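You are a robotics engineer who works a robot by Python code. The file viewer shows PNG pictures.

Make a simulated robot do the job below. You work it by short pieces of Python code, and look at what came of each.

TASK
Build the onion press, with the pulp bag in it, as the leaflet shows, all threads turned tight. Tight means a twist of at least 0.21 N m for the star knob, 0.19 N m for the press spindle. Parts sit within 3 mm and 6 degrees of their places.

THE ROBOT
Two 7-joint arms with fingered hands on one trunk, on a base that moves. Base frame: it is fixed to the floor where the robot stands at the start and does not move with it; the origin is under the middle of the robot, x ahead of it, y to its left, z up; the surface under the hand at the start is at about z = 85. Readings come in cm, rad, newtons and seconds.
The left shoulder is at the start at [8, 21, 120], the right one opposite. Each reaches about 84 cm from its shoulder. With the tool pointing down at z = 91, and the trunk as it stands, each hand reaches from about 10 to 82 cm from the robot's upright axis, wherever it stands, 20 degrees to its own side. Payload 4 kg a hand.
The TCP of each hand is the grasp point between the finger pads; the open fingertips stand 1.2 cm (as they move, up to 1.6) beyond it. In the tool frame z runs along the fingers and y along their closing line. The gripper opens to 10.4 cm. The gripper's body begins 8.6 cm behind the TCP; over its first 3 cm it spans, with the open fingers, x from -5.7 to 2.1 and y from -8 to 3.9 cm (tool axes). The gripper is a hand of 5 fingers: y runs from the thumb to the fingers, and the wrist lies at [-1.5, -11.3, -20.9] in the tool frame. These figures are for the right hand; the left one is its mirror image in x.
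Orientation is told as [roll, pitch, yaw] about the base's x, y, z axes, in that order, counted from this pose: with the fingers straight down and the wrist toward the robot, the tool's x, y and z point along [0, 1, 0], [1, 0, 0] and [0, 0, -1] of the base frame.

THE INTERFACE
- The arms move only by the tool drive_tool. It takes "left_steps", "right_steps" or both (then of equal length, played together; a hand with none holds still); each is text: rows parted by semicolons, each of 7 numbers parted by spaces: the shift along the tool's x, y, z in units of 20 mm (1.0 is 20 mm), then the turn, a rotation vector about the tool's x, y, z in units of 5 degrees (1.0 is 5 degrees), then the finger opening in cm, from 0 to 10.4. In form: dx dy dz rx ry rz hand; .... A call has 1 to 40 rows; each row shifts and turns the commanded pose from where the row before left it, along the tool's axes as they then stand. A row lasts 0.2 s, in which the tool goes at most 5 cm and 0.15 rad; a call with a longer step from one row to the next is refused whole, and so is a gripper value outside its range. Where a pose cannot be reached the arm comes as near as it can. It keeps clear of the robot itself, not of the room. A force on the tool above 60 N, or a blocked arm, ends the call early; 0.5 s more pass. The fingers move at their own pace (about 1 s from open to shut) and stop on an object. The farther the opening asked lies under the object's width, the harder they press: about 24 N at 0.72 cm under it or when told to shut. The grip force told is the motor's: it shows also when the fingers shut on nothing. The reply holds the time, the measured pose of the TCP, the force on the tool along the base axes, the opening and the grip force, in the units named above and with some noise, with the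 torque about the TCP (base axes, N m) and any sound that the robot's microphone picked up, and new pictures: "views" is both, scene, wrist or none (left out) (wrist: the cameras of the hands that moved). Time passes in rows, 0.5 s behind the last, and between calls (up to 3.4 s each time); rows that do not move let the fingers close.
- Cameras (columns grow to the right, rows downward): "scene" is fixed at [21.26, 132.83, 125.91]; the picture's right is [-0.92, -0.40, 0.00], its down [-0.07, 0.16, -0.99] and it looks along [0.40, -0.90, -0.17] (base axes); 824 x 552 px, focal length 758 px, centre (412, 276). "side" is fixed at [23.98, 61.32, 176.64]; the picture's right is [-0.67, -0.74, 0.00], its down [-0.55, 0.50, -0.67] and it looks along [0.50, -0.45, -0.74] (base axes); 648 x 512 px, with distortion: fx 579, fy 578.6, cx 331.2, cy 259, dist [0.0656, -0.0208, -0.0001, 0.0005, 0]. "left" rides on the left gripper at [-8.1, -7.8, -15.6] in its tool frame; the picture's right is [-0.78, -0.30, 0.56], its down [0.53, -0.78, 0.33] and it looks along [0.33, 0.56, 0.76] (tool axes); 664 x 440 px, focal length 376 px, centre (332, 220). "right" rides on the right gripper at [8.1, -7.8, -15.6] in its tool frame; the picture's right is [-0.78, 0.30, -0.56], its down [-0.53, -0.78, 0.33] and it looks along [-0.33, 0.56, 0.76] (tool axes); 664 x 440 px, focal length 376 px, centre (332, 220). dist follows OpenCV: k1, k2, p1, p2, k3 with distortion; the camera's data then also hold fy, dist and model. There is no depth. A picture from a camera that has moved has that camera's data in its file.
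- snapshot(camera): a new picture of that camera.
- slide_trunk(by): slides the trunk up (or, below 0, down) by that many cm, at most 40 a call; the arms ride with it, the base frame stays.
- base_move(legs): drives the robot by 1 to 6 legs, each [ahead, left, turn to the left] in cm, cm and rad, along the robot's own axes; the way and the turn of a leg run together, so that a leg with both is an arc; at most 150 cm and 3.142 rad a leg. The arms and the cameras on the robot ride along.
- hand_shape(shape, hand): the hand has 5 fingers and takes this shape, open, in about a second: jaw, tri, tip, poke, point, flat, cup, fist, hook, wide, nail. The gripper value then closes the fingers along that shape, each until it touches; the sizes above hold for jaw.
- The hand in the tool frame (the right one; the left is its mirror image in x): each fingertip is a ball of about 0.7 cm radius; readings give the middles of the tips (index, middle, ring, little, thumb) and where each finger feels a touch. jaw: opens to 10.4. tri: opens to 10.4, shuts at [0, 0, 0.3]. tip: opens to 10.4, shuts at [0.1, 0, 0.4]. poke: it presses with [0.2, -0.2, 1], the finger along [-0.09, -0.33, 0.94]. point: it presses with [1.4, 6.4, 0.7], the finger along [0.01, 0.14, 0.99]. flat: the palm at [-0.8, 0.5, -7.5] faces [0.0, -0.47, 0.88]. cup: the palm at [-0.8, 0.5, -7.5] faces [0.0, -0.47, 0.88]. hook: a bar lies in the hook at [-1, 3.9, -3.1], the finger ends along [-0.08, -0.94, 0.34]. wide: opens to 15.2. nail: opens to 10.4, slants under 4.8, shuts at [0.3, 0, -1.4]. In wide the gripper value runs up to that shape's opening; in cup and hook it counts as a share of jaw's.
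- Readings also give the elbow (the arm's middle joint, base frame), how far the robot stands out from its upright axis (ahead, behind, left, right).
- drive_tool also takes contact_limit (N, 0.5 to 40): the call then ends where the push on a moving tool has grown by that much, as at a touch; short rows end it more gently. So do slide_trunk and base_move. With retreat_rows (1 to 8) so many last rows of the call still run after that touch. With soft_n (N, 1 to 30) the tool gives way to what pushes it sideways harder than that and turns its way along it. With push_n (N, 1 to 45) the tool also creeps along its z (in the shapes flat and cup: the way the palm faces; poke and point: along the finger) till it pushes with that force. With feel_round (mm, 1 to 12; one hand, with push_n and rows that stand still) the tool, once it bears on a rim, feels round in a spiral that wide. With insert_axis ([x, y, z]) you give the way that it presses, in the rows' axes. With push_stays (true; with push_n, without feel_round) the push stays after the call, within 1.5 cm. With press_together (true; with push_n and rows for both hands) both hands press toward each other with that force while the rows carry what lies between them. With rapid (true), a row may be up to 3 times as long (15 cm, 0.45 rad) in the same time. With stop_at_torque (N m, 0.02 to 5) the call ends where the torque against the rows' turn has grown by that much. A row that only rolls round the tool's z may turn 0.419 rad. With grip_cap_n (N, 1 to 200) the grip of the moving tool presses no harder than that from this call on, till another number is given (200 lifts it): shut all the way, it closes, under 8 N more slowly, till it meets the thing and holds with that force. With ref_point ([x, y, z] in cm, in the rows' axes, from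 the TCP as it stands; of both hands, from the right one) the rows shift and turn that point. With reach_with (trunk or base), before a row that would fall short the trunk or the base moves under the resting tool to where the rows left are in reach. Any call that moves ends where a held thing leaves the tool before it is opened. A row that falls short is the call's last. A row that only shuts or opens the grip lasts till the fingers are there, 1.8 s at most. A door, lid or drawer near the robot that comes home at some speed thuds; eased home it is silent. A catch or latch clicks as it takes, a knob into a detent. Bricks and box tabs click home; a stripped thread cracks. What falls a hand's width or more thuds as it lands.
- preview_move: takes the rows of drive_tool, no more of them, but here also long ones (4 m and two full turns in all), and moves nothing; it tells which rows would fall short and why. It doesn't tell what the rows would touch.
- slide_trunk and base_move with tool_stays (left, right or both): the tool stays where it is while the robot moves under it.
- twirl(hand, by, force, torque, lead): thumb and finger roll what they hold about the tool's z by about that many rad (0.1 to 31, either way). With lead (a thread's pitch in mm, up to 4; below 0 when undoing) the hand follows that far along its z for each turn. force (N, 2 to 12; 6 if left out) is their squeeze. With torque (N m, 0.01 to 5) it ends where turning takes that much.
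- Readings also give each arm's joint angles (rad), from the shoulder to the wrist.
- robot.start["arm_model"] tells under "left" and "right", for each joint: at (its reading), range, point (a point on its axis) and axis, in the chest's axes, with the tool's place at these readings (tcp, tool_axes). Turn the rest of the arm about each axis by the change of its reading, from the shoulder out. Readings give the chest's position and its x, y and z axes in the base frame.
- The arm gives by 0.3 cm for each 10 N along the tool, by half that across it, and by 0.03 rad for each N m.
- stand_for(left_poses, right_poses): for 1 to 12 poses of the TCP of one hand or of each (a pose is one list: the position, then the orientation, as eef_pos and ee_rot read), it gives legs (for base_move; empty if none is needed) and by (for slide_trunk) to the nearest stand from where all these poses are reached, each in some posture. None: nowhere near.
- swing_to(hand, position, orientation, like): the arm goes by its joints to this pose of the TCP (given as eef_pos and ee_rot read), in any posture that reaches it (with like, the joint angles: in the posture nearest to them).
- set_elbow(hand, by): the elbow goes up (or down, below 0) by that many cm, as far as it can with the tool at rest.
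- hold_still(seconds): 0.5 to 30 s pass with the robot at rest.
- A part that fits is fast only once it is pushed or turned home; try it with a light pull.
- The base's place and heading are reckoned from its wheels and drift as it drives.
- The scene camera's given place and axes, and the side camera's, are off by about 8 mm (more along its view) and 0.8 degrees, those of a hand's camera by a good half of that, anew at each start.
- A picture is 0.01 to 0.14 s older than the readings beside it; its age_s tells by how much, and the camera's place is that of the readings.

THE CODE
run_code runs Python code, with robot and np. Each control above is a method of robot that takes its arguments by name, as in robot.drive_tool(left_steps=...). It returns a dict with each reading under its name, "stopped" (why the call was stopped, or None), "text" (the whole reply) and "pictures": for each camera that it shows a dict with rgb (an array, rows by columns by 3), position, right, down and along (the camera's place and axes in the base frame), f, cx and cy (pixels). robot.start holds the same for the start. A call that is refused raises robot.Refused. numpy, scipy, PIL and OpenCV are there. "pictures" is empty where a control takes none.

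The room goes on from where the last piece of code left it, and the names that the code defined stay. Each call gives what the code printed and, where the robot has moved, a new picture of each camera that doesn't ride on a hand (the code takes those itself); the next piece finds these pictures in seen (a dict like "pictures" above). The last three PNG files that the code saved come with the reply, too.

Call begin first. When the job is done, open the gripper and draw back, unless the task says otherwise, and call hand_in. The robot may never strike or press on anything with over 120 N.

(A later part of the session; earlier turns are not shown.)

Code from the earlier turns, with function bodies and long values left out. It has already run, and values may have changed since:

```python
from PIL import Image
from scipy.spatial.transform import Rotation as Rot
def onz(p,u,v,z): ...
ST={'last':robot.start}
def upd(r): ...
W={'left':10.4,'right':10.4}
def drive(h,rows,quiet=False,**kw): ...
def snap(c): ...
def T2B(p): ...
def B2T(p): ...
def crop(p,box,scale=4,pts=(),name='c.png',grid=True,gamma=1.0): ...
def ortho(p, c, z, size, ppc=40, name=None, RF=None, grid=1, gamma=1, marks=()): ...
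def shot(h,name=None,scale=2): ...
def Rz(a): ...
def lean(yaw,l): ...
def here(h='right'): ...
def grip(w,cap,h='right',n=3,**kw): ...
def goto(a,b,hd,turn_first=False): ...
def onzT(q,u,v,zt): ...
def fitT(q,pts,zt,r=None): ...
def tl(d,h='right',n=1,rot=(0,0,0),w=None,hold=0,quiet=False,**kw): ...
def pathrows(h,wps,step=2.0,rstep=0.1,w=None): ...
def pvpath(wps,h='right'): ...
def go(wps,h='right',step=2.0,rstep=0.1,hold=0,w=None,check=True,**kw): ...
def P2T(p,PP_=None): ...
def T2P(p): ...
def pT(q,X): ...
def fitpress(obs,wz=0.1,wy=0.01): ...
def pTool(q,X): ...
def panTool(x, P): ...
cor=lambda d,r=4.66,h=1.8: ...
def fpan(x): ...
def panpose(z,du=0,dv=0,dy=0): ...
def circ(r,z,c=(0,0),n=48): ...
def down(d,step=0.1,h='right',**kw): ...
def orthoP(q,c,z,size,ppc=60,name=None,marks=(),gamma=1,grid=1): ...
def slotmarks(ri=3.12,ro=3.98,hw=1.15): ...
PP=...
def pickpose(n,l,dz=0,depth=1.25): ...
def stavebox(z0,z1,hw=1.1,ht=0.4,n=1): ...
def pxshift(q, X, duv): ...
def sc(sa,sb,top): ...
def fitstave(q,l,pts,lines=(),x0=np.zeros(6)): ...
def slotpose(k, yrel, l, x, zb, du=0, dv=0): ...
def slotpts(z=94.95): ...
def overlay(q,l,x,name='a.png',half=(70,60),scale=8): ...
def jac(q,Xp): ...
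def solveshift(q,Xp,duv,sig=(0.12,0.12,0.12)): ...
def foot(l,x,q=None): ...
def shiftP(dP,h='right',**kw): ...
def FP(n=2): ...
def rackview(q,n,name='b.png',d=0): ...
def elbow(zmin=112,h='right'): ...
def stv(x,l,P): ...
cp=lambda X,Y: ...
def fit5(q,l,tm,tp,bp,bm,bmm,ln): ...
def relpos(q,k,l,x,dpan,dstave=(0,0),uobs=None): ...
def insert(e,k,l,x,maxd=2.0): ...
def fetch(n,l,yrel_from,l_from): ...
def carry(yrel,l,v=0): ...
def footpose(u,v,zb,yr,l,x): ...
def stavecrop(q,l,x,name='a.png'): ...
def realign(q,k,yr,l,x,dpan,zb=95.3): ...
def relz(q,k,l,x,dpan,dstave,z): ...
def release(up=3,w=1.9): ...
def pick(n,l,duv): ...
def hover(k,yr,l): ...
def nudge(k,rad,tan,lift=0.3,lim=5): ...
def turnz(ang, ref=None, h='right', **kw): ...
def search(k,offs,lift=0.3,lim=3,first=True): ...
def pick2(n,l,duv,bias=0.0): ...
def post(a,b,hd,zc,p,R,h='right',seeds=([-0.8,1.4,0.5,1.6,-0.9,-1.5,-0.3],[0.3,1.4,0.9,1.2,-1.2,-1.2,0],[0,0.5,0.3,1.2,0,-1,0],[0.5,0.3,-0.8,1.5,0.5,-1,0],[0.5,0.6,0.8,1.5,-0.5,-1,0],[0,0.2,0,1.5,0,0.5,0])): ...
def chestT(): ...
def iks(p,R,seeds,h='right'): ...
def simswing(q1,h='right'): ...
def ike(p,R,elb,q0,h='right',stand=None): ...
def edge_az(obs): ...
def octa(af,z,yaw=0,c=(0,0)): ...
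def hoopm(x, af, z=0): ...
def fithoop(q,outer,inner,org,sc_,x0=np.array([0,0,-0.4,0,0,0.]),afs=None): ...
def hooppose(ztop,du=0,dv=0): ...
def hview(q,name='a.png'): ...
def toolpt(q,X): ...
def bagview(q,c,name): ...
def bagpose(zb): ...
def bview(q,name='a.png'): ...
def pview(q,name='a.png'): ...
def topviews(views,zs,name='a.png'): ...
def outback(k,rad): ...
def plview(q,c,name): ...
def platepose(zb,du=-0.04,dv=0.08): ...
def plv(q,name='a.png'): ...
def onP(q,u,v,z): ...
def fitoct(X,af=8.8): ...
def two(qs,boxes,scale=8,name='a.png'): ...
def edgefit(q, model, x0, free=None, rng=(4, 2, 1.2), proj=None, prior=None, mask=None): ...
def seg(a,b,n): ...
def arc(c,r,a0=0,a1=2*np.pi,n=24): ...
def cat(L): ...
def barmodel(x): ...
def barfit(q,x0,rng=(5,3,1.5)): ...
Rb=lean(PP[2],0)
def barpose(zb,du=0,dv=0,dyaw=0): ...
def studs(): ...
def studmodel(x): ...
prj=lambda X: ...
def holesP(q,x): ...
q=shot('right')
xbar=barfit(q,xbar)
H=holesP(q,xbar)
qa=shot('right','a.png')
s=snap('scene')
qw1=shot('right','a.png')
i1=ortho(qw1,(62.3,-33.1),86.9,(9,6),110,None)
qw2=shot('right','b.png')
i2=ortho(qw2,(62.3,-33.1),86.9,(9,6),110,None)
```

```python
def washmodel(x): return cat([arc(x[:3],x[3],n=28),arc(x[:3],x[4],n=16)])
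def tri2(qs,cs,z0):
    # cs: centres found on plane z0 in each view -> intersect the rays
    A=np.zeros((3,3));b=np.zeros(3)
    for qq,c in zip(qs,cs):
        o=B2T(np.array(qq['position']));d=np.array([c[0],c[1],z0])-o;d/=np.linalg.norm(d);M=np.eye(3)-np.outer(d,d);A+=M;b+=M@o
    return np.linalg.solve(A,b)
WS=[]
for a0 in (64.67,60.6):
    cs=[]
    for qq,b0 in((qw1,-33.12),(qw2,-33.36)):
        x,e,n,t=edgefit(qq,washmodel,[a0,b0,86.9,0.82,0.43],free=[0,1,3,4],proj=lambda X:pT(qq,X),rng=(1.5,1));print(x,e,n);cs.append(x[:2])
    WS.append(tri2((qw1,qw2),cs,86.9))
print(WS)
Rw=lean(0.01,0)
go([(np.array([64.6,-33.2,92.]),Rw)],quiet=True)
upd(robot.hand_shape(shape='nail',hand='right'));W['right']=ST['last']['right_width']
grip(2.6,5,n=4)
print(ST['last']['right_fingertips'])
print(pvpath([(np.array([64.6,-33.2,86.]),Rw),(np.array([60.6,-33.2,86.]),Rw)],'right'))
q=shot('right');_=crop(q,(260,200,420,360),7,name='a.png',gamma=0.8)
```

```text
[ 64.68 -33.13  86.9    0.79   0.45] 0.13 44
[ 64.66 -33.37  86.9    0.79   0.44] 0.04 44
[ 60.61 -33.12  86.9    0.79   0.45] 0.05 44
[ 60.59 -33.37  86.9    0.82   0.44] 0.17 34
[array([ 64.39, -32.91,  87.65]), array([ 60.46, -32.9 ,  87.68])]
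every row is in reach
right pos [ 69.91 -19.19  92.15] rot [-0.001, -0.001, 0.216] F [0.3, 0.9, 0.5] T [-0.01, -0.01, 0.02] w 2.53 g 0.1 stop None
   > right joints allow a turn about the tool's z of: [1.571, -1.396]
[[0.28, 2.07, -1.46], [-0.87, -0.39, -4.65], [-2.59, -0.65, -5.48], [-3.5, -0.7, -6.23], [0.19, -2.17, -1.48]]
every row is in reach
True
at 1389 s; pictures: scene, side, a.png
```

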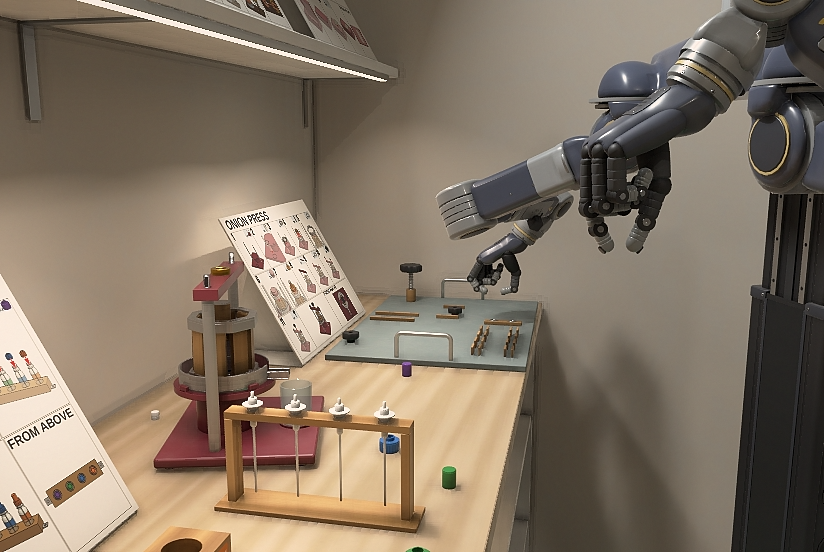

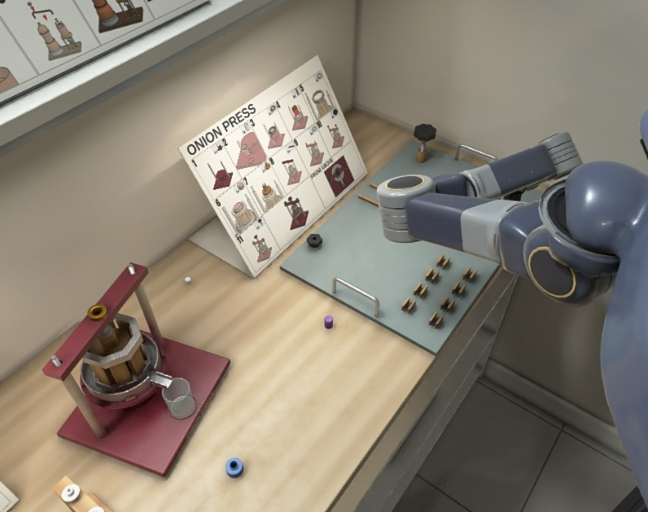

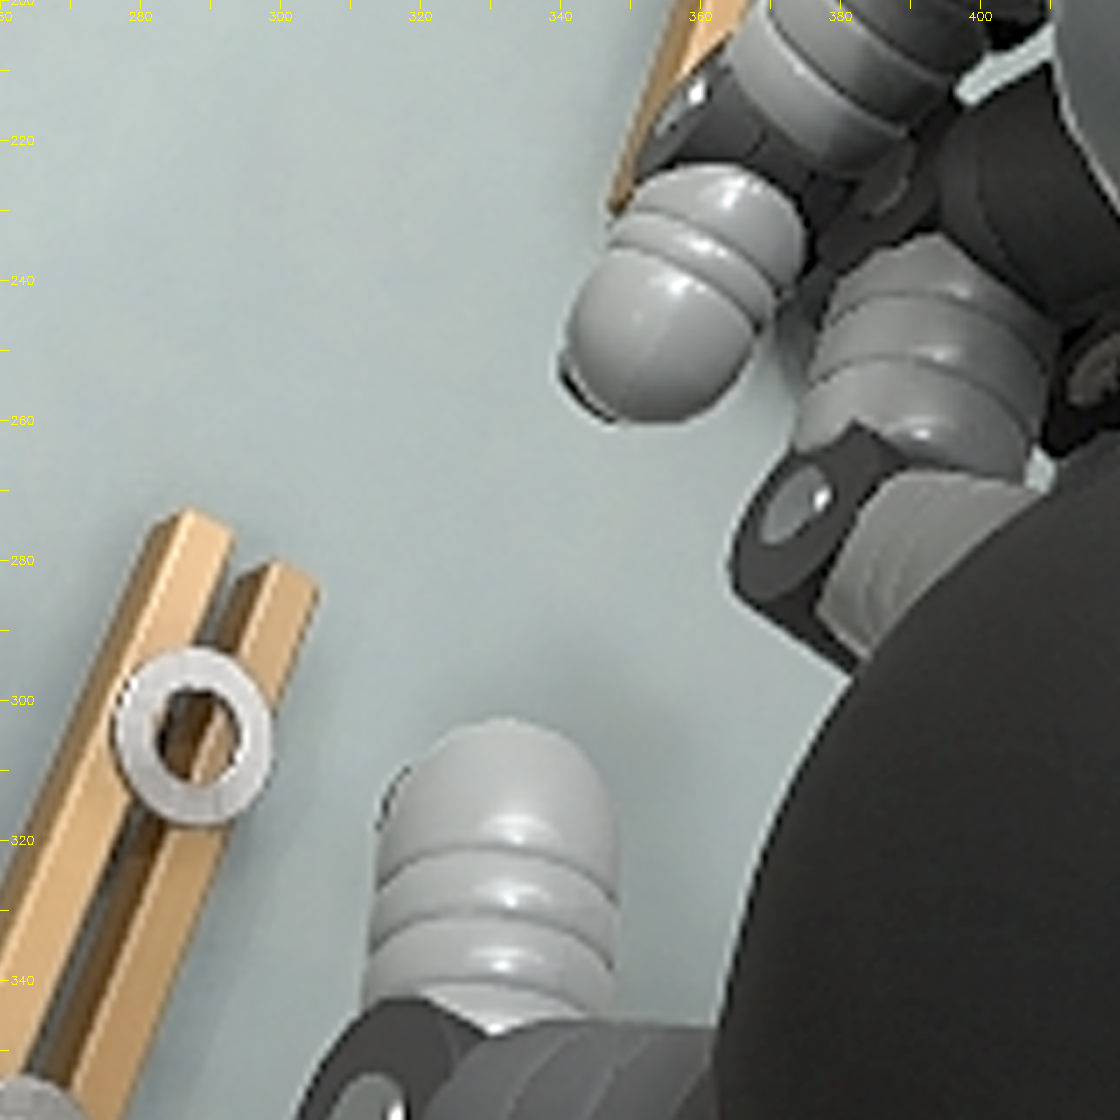

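```python
cs=[]
x,e,n,t=edgefit(q,washmodel,np.r_[B2T(onz(q,287.7,305.3,86.9)),0.8,0.44],free=[0,1,3,4],proj=lambda X:pT(q,X),rng=(1.5,1));print(x,e,n)
print(tri2((qw1,qw2,q),[(64.68,-33.13),(64.66,-33.37),x[:2]],86.9))
wp=np.array([64.55,-33.03,87.2])
go([(wp+[0,0,0.6]-Rw@[0.22,0,0],Rw)],step=0.6,hold=3)
q=shot('right');_=crop(q,(260,200,420,360),7,name='a.png',gamma=0.8)
for z0 in (86.9,87.2,87.5): print(z0,B2T(onz(q,*pT(q,wp)[0],z0)))
s=snap('scene'); _=crop(s,(455,270,545,340),12,name='c.png',gamma=0.8)
```

```text
[ 64.63 -33.3   86.9    0.79   0.44] 0.15 43
[ 64.4  -32.97  87.59]
every row is in reach
right pos [ 69.97 -19.19  87.87] rot [0.0, -0.001, 0.216] F [-0.1, 0.2, -0.3] T [-0.02, -0.01, 0.0] w 2.57 g 0.2 stop None
   > right joints allow a turn about the tool's z of: [1.745, -1.396]
86.9 [ 64.7  -33.18  86.9 ]
87.2 [ 64.55 -33.03  87.2 ]
87.5 [ 64.4  -32.88  87.5 ]
at 1392 s; pictures: scene, side, a.png, c.png
```

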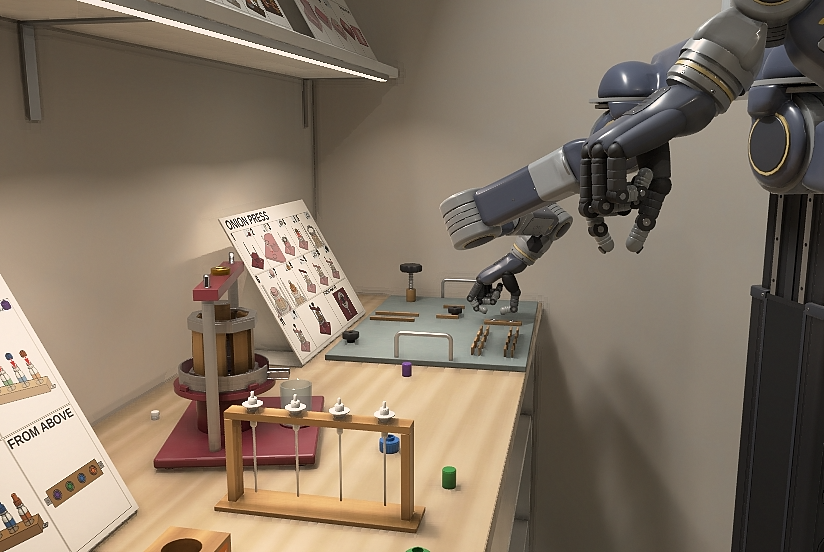

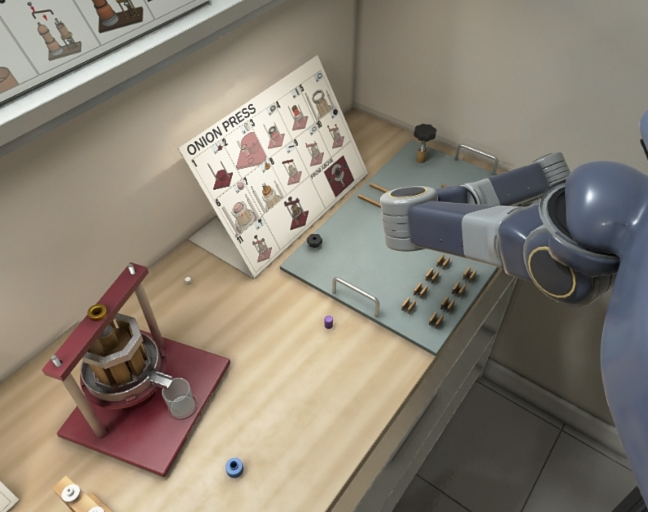

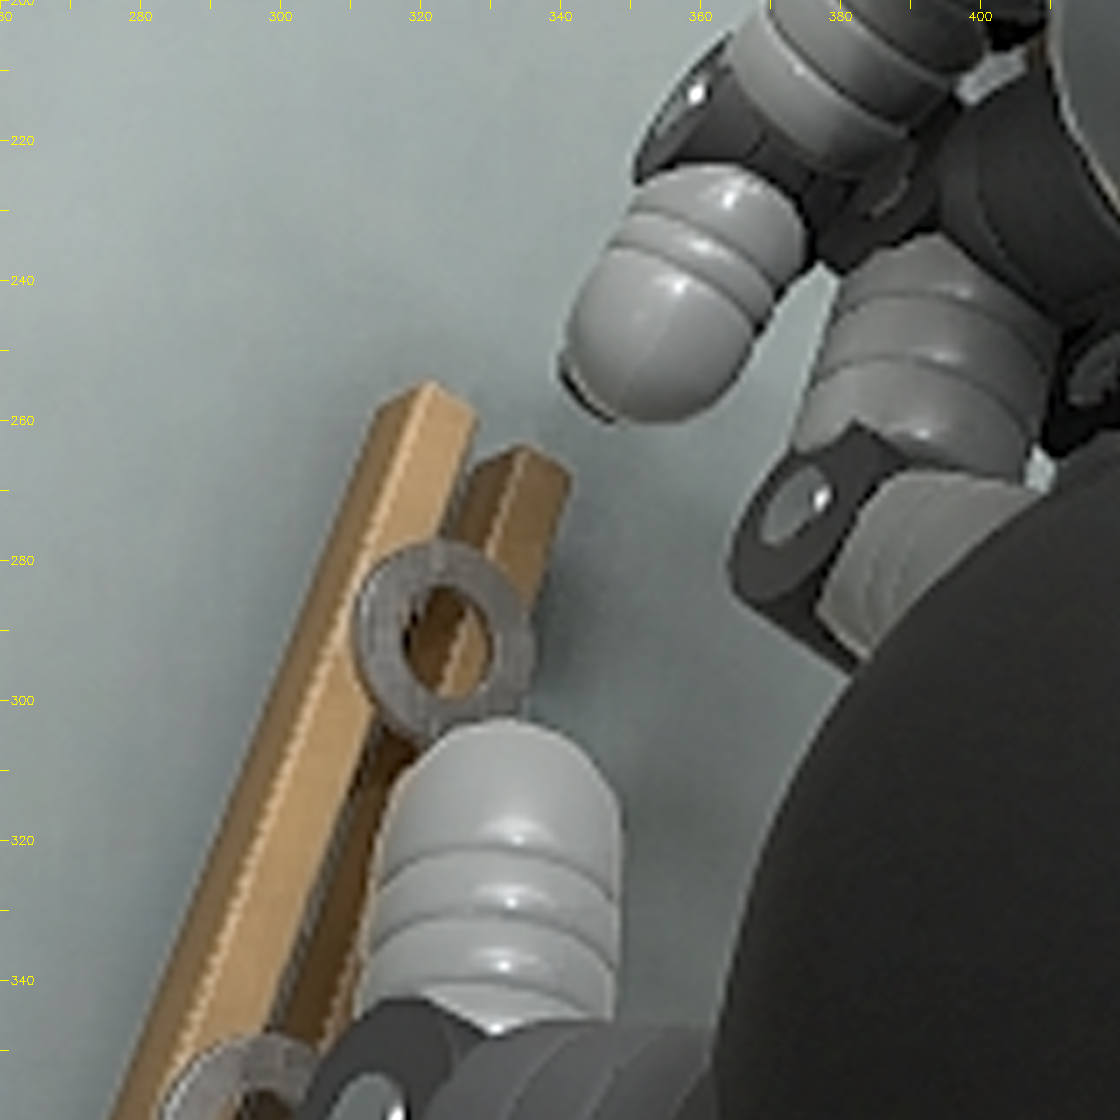

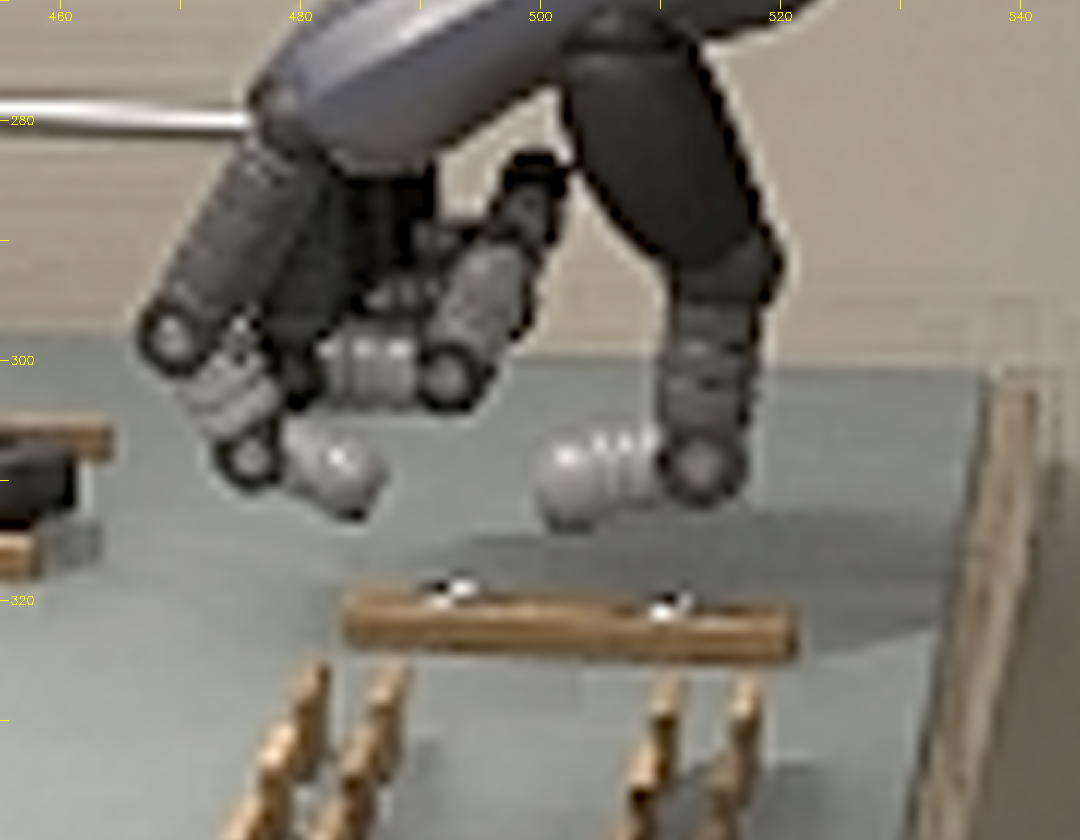

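```python
def washT(q,px,z):
    x,e,n,t=edgefit(q,washmodel,np.r_[B2T(onz(q,*px,z)),0.8,0.44],free=[0,1,3,4],proj=lambda X:pT(q,X),rng=(1.5,1))
    d=q['R'].T@(T2B(x[:3])-q['tcp']);print('washer',x,e,n,'tool',d);return x,d
x,d=washT(q,(323.3,291.6),87.05)
tl([d[0]-0.23,d[1]+0.03,0.7],n=3,hold=2,quiet=True)
r=down(1.2,step=0.08,contact_limit=2.5)
q=shot('right');_=crop(q,(280,220,400,340),9,name='a.png',gamma=0.8)
print(ST['last']['right_fingertips'],ST['last'].get('right_touch'),here()[0],ST['last']['right_mean force'])
s=snap('scene'); _=crop(s,(455,270,545,340),12,name='c.png',gamma=0.8)
```

```text
washer [ 64.6  -33.2   87.05   0.84   0.43] 0.29 34 tool [-0.1   0.03  0.84]
right pos [ 70.07 -19.65  86.18] rot [-0.001, -0.001, 0.216] F [1.0, 0.5, 1.7] T [0.02, 0.02, 0.02] w 2.69 g 0.1 stop stopped in row 14 (right hand): the force on the tool changed by as much as was asked; the commanded pose now lies on the row's line, as far along as the tool got
   > right_touch: [[0.3, 1.86, -0.68], -, -, -, [0.17, -2.12, -0.64]]
   > right joints allow a turn about the tool's z of: [1.745, -1.571]
   > stopped in row 14 (right hand): the force on the tool changed by as much as was asked; the commanded pose now lies on the row's line, as far along as the tool got
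[[0.24, 1.99, -1.39], [-0.87, -0.39, -4.65], [-2.59, -0.65, -5.48], [-3.5, -0.7, -6.23], [0.19, -2.17, -1.48]] [[0.33, 1.79, -0.66], None, None, None, None] [ 64.57 -33.57  86.2 ] [0.4, -0.11, 1.65]
at 1397 s; pictures: scene, side, a.png, c.png
```

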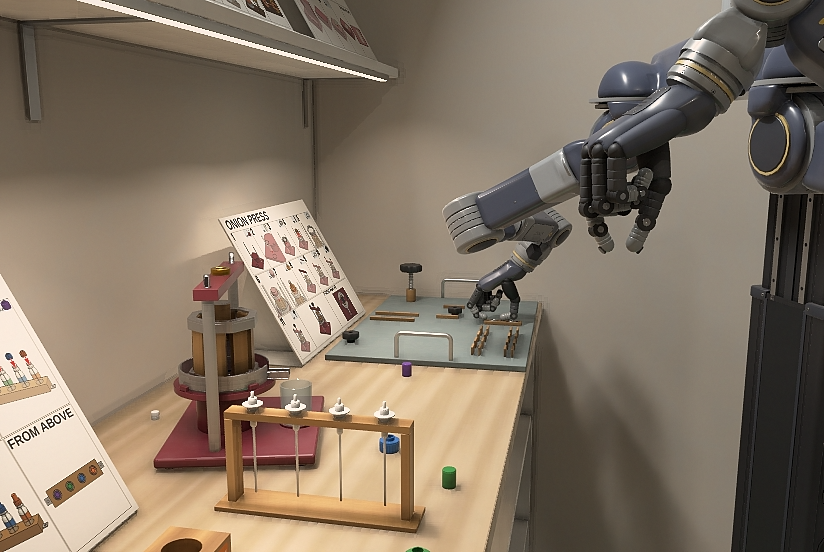

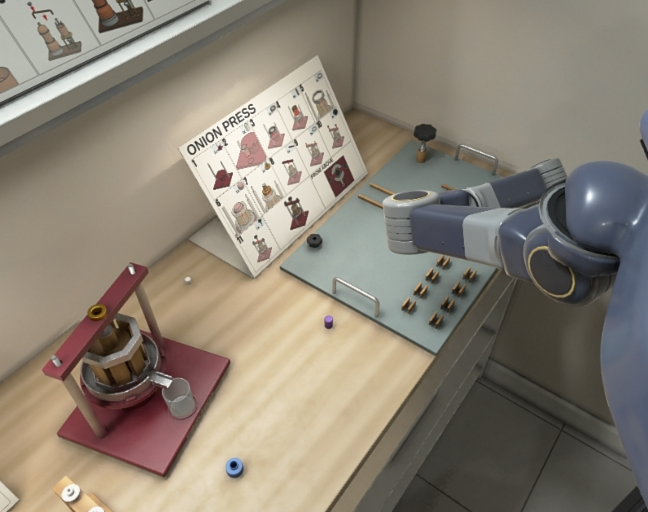

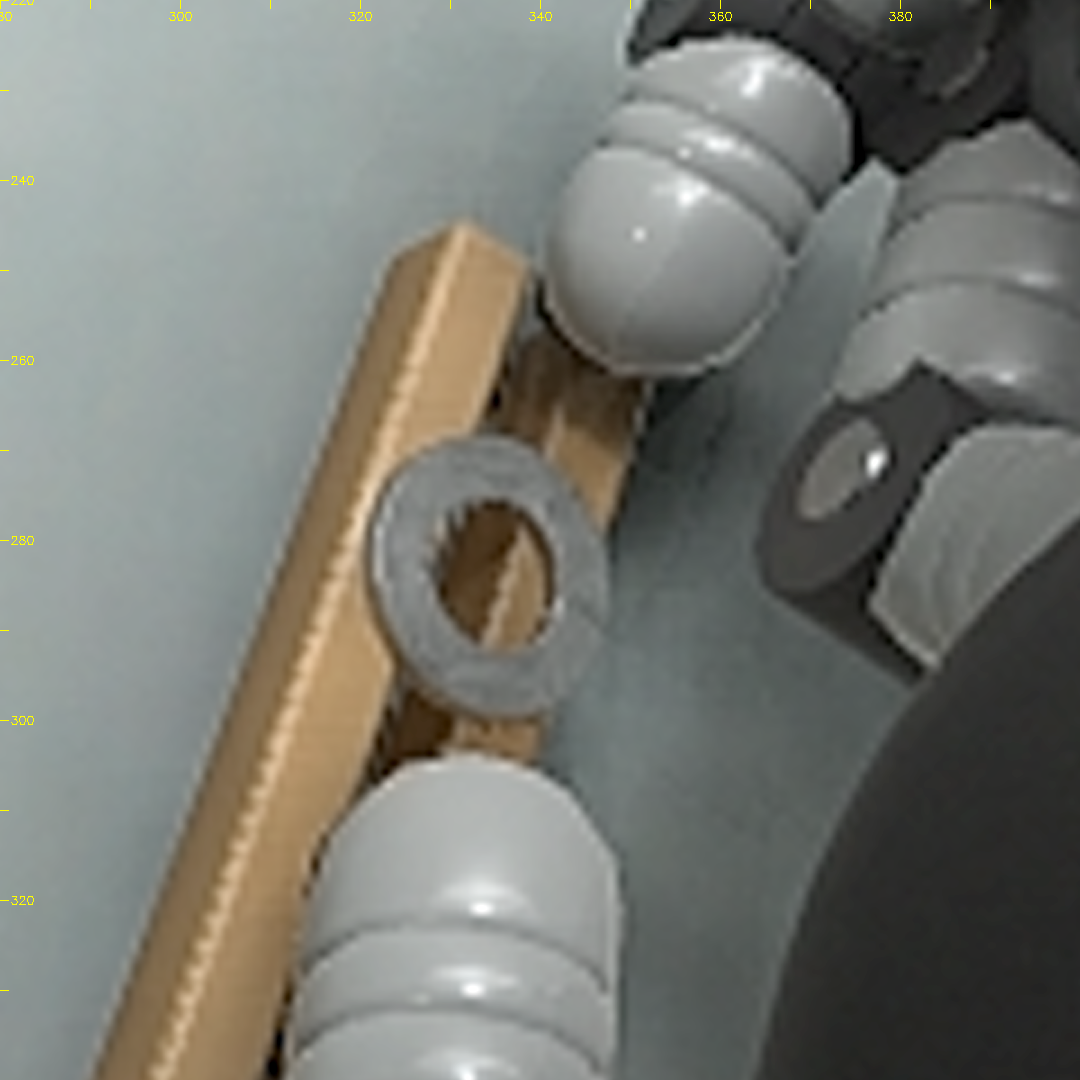

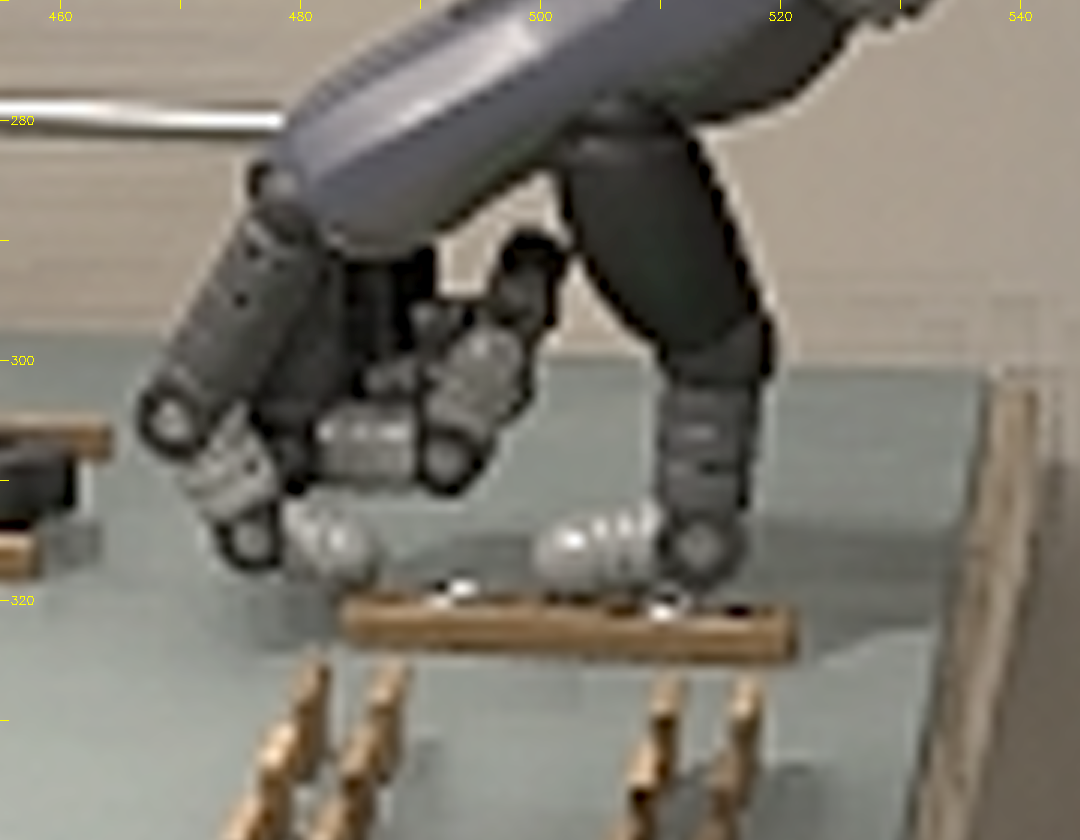

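```python
print(onzT(q,334.7,284,-0.8))
d=onzT(q,334.7,284,-0.8)
if abs(d[0]-0.22)>0.07:
    tl([0,0,-0.2],n=1,hold=1,quiet=True);tl([d[0]-0.22,0,0],n=1,hold=2,quiet=True);down(0.4,step=0.06,contact_limit=2.5)
    q=shot('right');_=crop(q,(280,220,400,340),9,name='b.png',gamma=0.8)
print(ST['last']['right_fingertips'],ST['last'].get('right_touch'),here()[0],ST['last']['right_mean force'])
```

```text
[ 0.27 -0.03 -0.8 ]
[[0.24, 1.99, -1.39], [-0.87, -0.39, -4.65], [-2.59, -0.65, -5.48], [-3.5, -0.7, -6.23], [0.19, -2.17, -1.48]] [[0.33, 1.79, -0.66], None, None, None, None] [ 64.57 -33.57  86.2 ] [0.4, -0.11, 1.65]
at 1397 s; pictures: none, as the robot has not moved
```

```python
r=grip(0,5,n=4,push_n=3)
q=shot('right');i1=crop(q,(300,240,380,330),8,name=None,gamma=0.7)
print(ST['last']['right_fingertips'],ST['last'].get('right_touch'),here()[0],ST['last']['right_mean force'])
r=down(-0.8,step=0.8,hold=3)
q=shot('right');i2=crop(q,(300,240,380,330),8,name=None,gamma=0.7)
Image.fromarray(np.hstack([i1,i2])).save('a.png')
print(ST['last']['right_fingertips'],ST['last'].get('right_touch'),here()[0],ST['last']['right_mean force'])
s=snap('scene'); _=crop(s,(455,270,545,340),12,name='c.png',gamma=0.8)
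```

```text
right pos [ 70.19 -19.65  86.41] rot [-0.003, -0.005, 0.213] F [2.7, -1.5, 2.3] T [0.0, -0.01, -0.04] w 0.88 g 5.2 stop None
   > right_touch: [[0.46, 0.74, -0.61], -, -, -, [0.51, -0.89, -0.82]]
   > right joints allow a turn about the tool's z of: [1.745, -1.571]
[[0.23, 1.06, -1.29], [-0.92, -0.29, -5.69], [-2.45, -0.65, -6.4], [-3.61, -0.63, -6.91], [0.31, -1.42, -1.5]] [[0.49, 0.77, -0.64], None, None, None, [0.38, -0.94, -0.7]] [ 64.69 -33.59  86.41] [2.07, -2.38, 3.28]
right pos [ 70.06 -19.62  87.05] rot [-0.002, -0.003, 0.215] F [0.2, -0.7, -1.1] T [-0.03, 0.0, 0.04] w 0.89 g 3.5 stop None
   > right_touch: [[0.53, 0.61, -0.65], -, -, -, [0.43, -0.98, -0.73]]
   > right joints allow a turn about the tool's z of: [1.745, -1.571]
[[0.36, 1.06, -1.29], [-0.87, -0.42, -5.4], [-2.46, -0.58, -6.27], [-3.74, -0.6, -6.71], [0.31, -1.42, -1.5]] [[0.52, 0.57, -0.64], None, None, None, [0.38, -0.93, -0.71]] [ 64.55 -33.54  87.05] [0.02, -0.14, -0.26]
at 1401 s; pictures: scene, side, a.png, c.png
```

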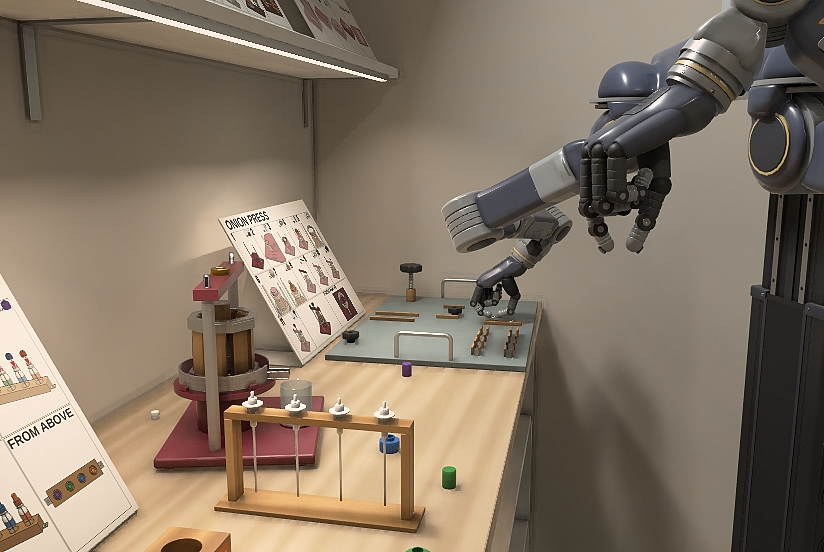

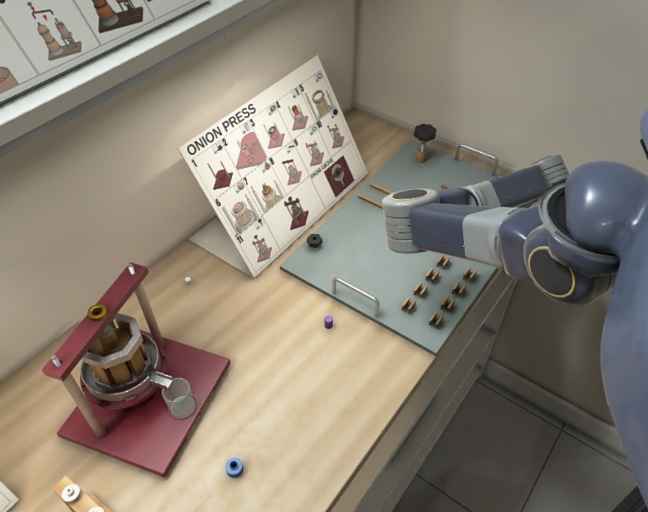

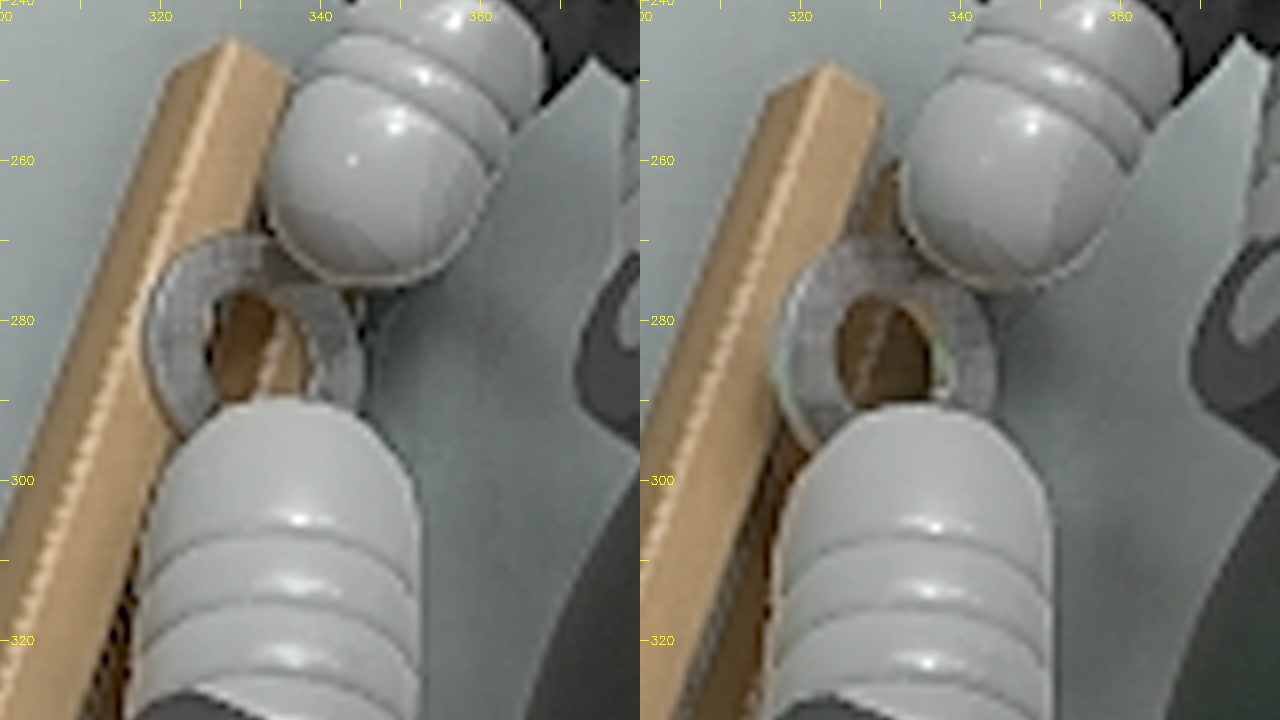

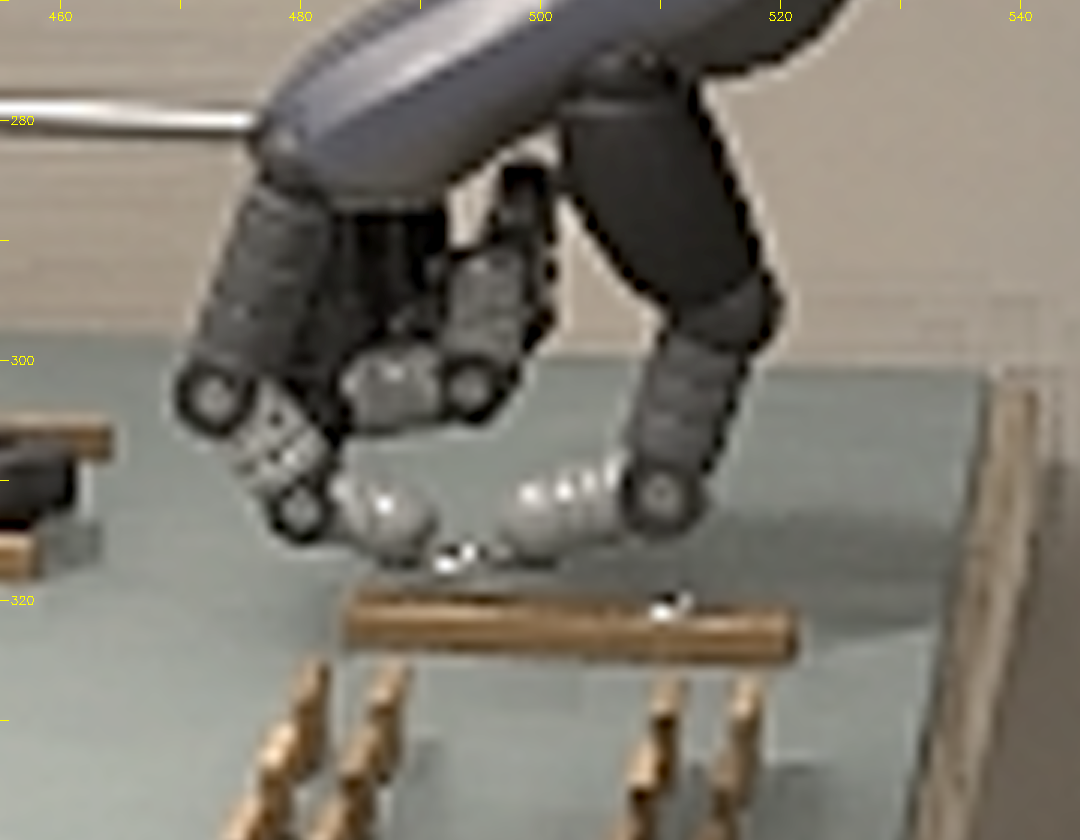

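```python
def washin(x):
    P,Tn=cat([arc([0,0,0],x[5],-1.0,1.45,16),arc([0,0,0],x[5],2.55,3.55,8),arc([0,0,0],x[6],-0.7,3.9,20)])
    Rm=Rot.from_rotvec([x[3],x[4],0]).as_matrix();return P@Rm.T+x[:3],Tn@Rm.T
def wfit(q,x0,free=(0,1),rng=(2.5,1.5,1)):
    x,e,n,t=edgefit(q,washin,x0,free=list(free),rng=rng);print('wash',x.round(3).tolist(),e,n);return x
xw=np.r_[onzT(q,330.6,285,-0.78),0,0,0.81,0.43]
xw=wfit(q,xw);wfit(q,xw,(0,1,3,4,5,6))
ims=[crop(q,(305,255,355,305),12,pTool(q,washin(xw)[0]),name=None,gamma=0.7)]
for k in range(2):
    upd(robot.hold_still(seconds=5));q=shot('right');xw=wfit(q,xw)
ims.append(crop(q,(305,255,355,305),12,pTool(q,washin(xw)[0]),name=None,gamma=0.7))
Image.fromarray(np.hstack(ims)).save('a.png')
print(ST['last']['right_fingertips'],ST['last'].get('right_touch'),ST['last']['right_grip_force'])
```

```text
wash [0.451, -0.22, -0.78, 0.0, 0.0, 0.81, 0.43] 0.46 31
wash [0.467, -0.207, -0.78, -0.107, -0.045, 0.795, 0.366] 0.19 34
wash [0.435, -0.204, -0.78, 0.0, 0.0, 0.81, 0.43] 0.3 26
wash [0.432, -0.176, -0.78, 0.0, 0.0, 0.81, 0.43] 0.36 32
[[0.38, 1.21, -1.31], [-0.84, -0.42, -5.32], [-2.56, -0.59, -6.12], [-3.74, -0.6, -6.71], [0.31, -1.42, -1.5]] [[0.45, 0.73, -0.66], None, None, None, [0.49, -0.88, -0.83]] 2.9
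at 1412 s; pictures: scene, side, a.png
```

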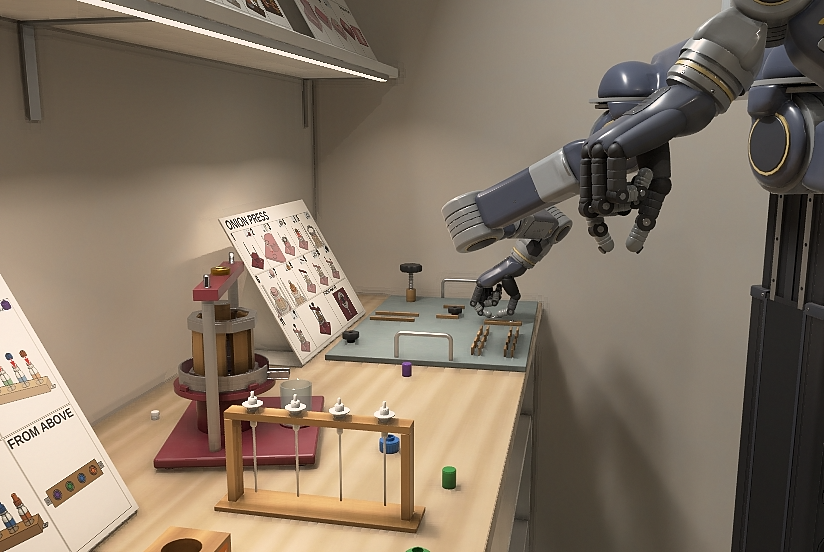

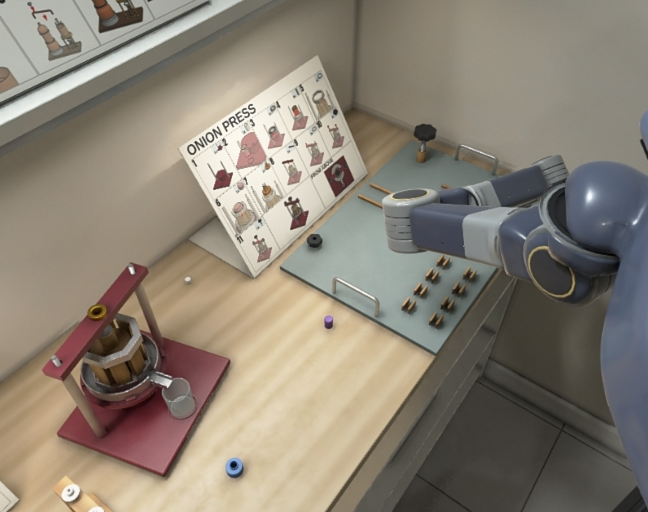

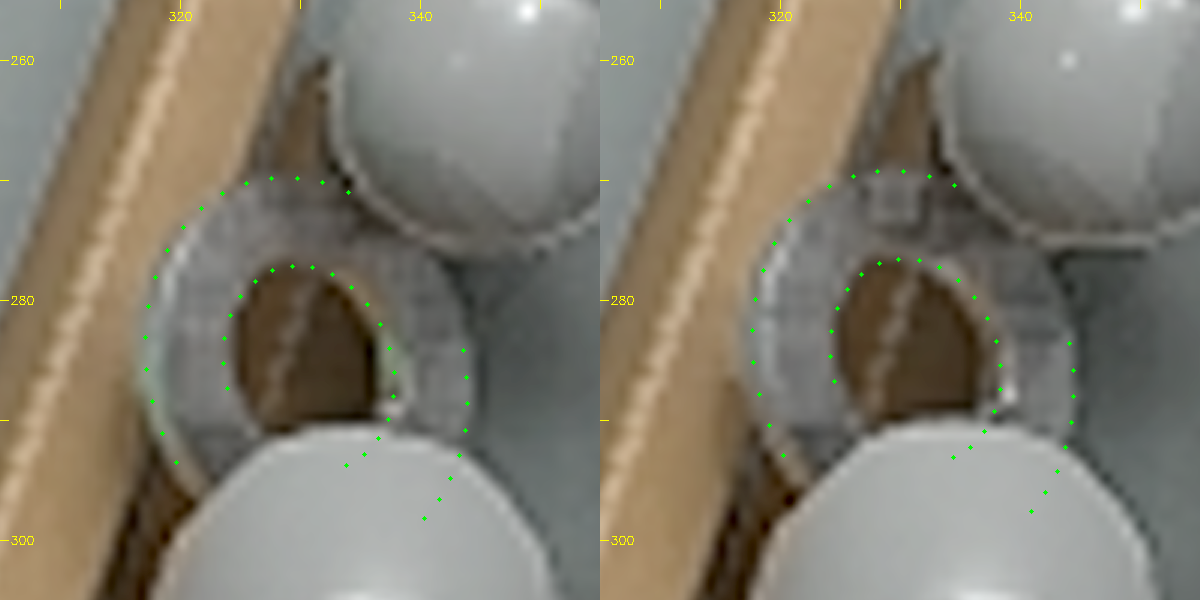

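```python
Rs=lean(PP[2],0)
def wpose(v,zb,du=0,dv=0,R=None):
    R=Rs if R is None else R
    return P2T([du,v+dv,zb])-R@np.array([xw[0],xw[1],-0.68]),R
r=go([(np.array([66,-33,89.]),Rw),(np.array([72,-22,93.]),Rw),(np.array([74,5,97.]),lean(0.15,0)),(np.array([76,22,108.]),Rs)],step=1.6,rstep=0.05,hold=1)
q=shot('right');xw=wfit(q,xw)
r=go([(P2T([-8,4,111]),Rs),wpose(8.84,111,0,-2),wpose(8.84,109.8,0,-2)],step=1.2,hold=3)
q=shot('right');xw=wfit(q,xw)
_=crop(q,(260,220,380,330),10,np.vstack([pTool(q,washin(xw)[0]),pT(q,P2T(circ(0.31,109.4,(0,8.84),12)))]),name='a.png',gamma=0.8)
print(ST['last']['right_fingertips'],ST['last'].get('right_touch'),ST['last']['right_grip_force'])
```

```text
every row is in reach
right pos [71.17 22.16 98.41] rot [0.003, 0.005, 0.373] F [0.2, 0.5, 0.0] T [-0.02, 0.02, 0.01] w 0.0 g 0.1 stop stopped in row 32 (right hand): the held thing left the tool; the commanded pose is now the measured one
   > right joints allow a turn about the tool's z of: [0.349, -2.094]
   > heard: thud
   > stopped in row 32 (right hand): the held thing left the tool; the commanded pose is now the measured one
wash [0.295, -0.15, -0.78, 0.0, 0.0, 0.81, 0.43] 0.48 14
every row is in reach
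right pos [ 82.05  57.6  109.3 ] rot [0.0, -0.001, 0.486] F [-0.5, 0.2, -0.3] T [-0.02, 0.01, 0.0] w 0.0 g 5.0 stop None
   > right joints allow a turn about the tool's z of: [0.524, -1.047]
wash [0.204, -0.173, -0.78, 0.0, 0.0, 0.81, 0.43] 0.29 13
[[0.46, 0.39, -1.44], [-0.8, -0.36, -5.66], [-2.45, -0.58, -6.43], [-3.67, -0.6, -6.94], [0.19, -0.67, -1.49]] None 5.1
at 1429 s; pictures: scene, side, a.png
```

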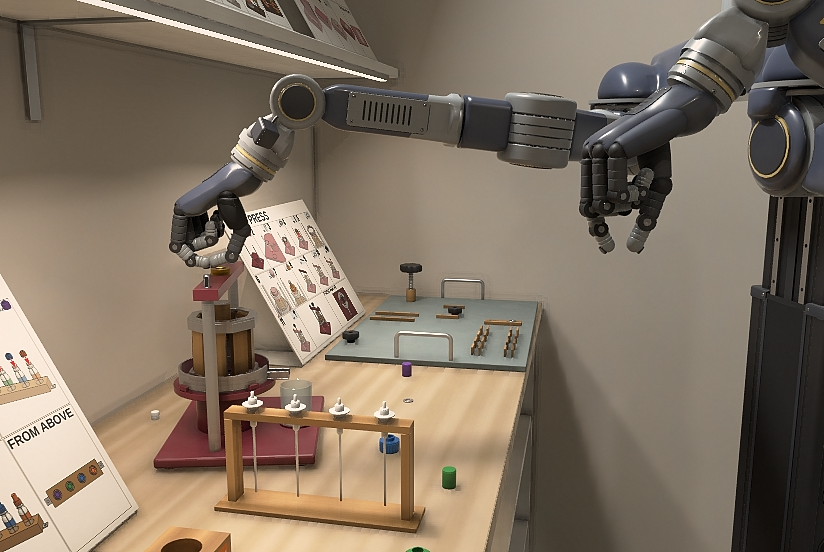

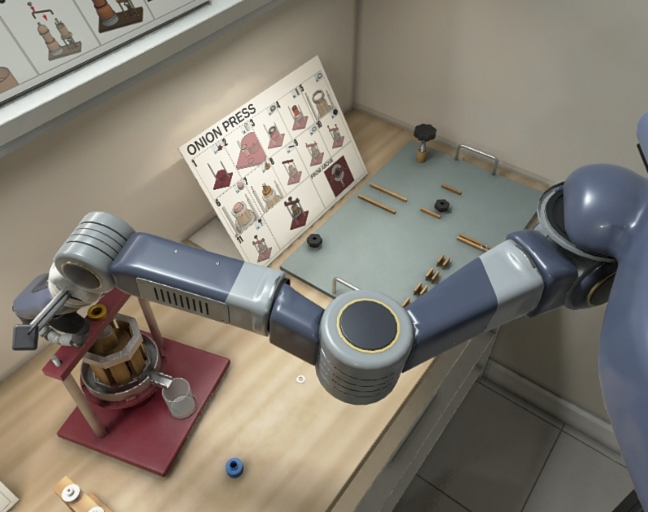

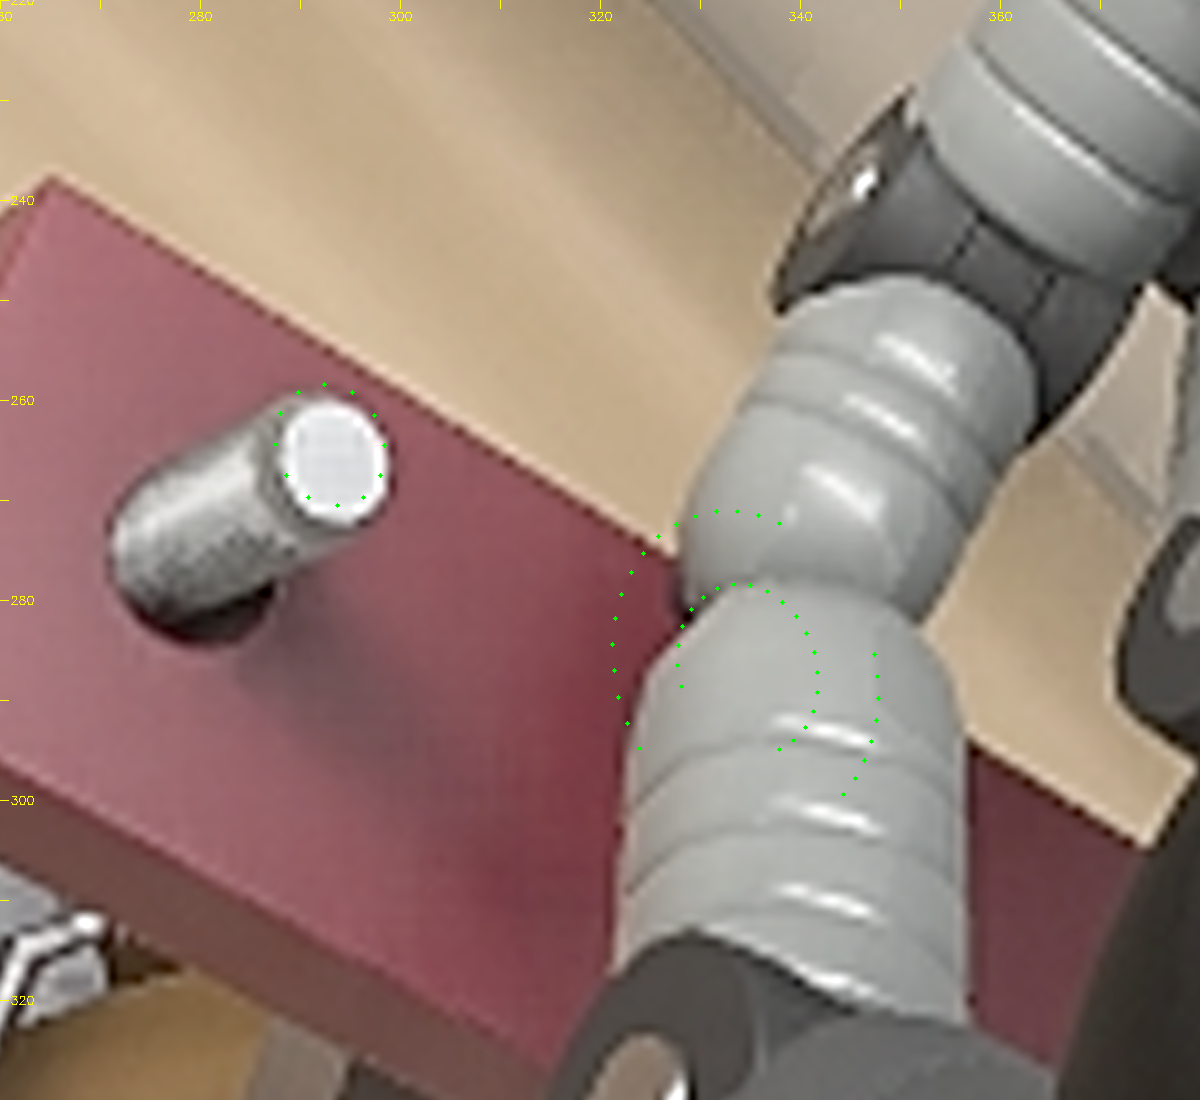

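```python
sd=seen['side'] if 'side' in seen else None
s=snap('scene');print(B2T(onz(s,408,400.5,85.3)))
down(-2,step=1,quiet=True)
r=go([(P2T([-10,2,112]),Rs),(np.array([74,18,104.]),lean(0.2,0)),(np.array([70,12,92.]),lean(0.2,0))],hold=3,w=2.6,quiet=True)
q=shot('right','a.png')
print(ST['last']['right_joint angles'],B2T(ST['last']['right_elbow']))
```

```text
[72.95 11.28 85.3 ]
every row is in reach
[-1.255, 1.26, 1.99, 2.187, -0.522, -1.03, -1.019] [ 35.74  27.31 115.97]
at 1436 s; pictures: scene, side, a.png
```

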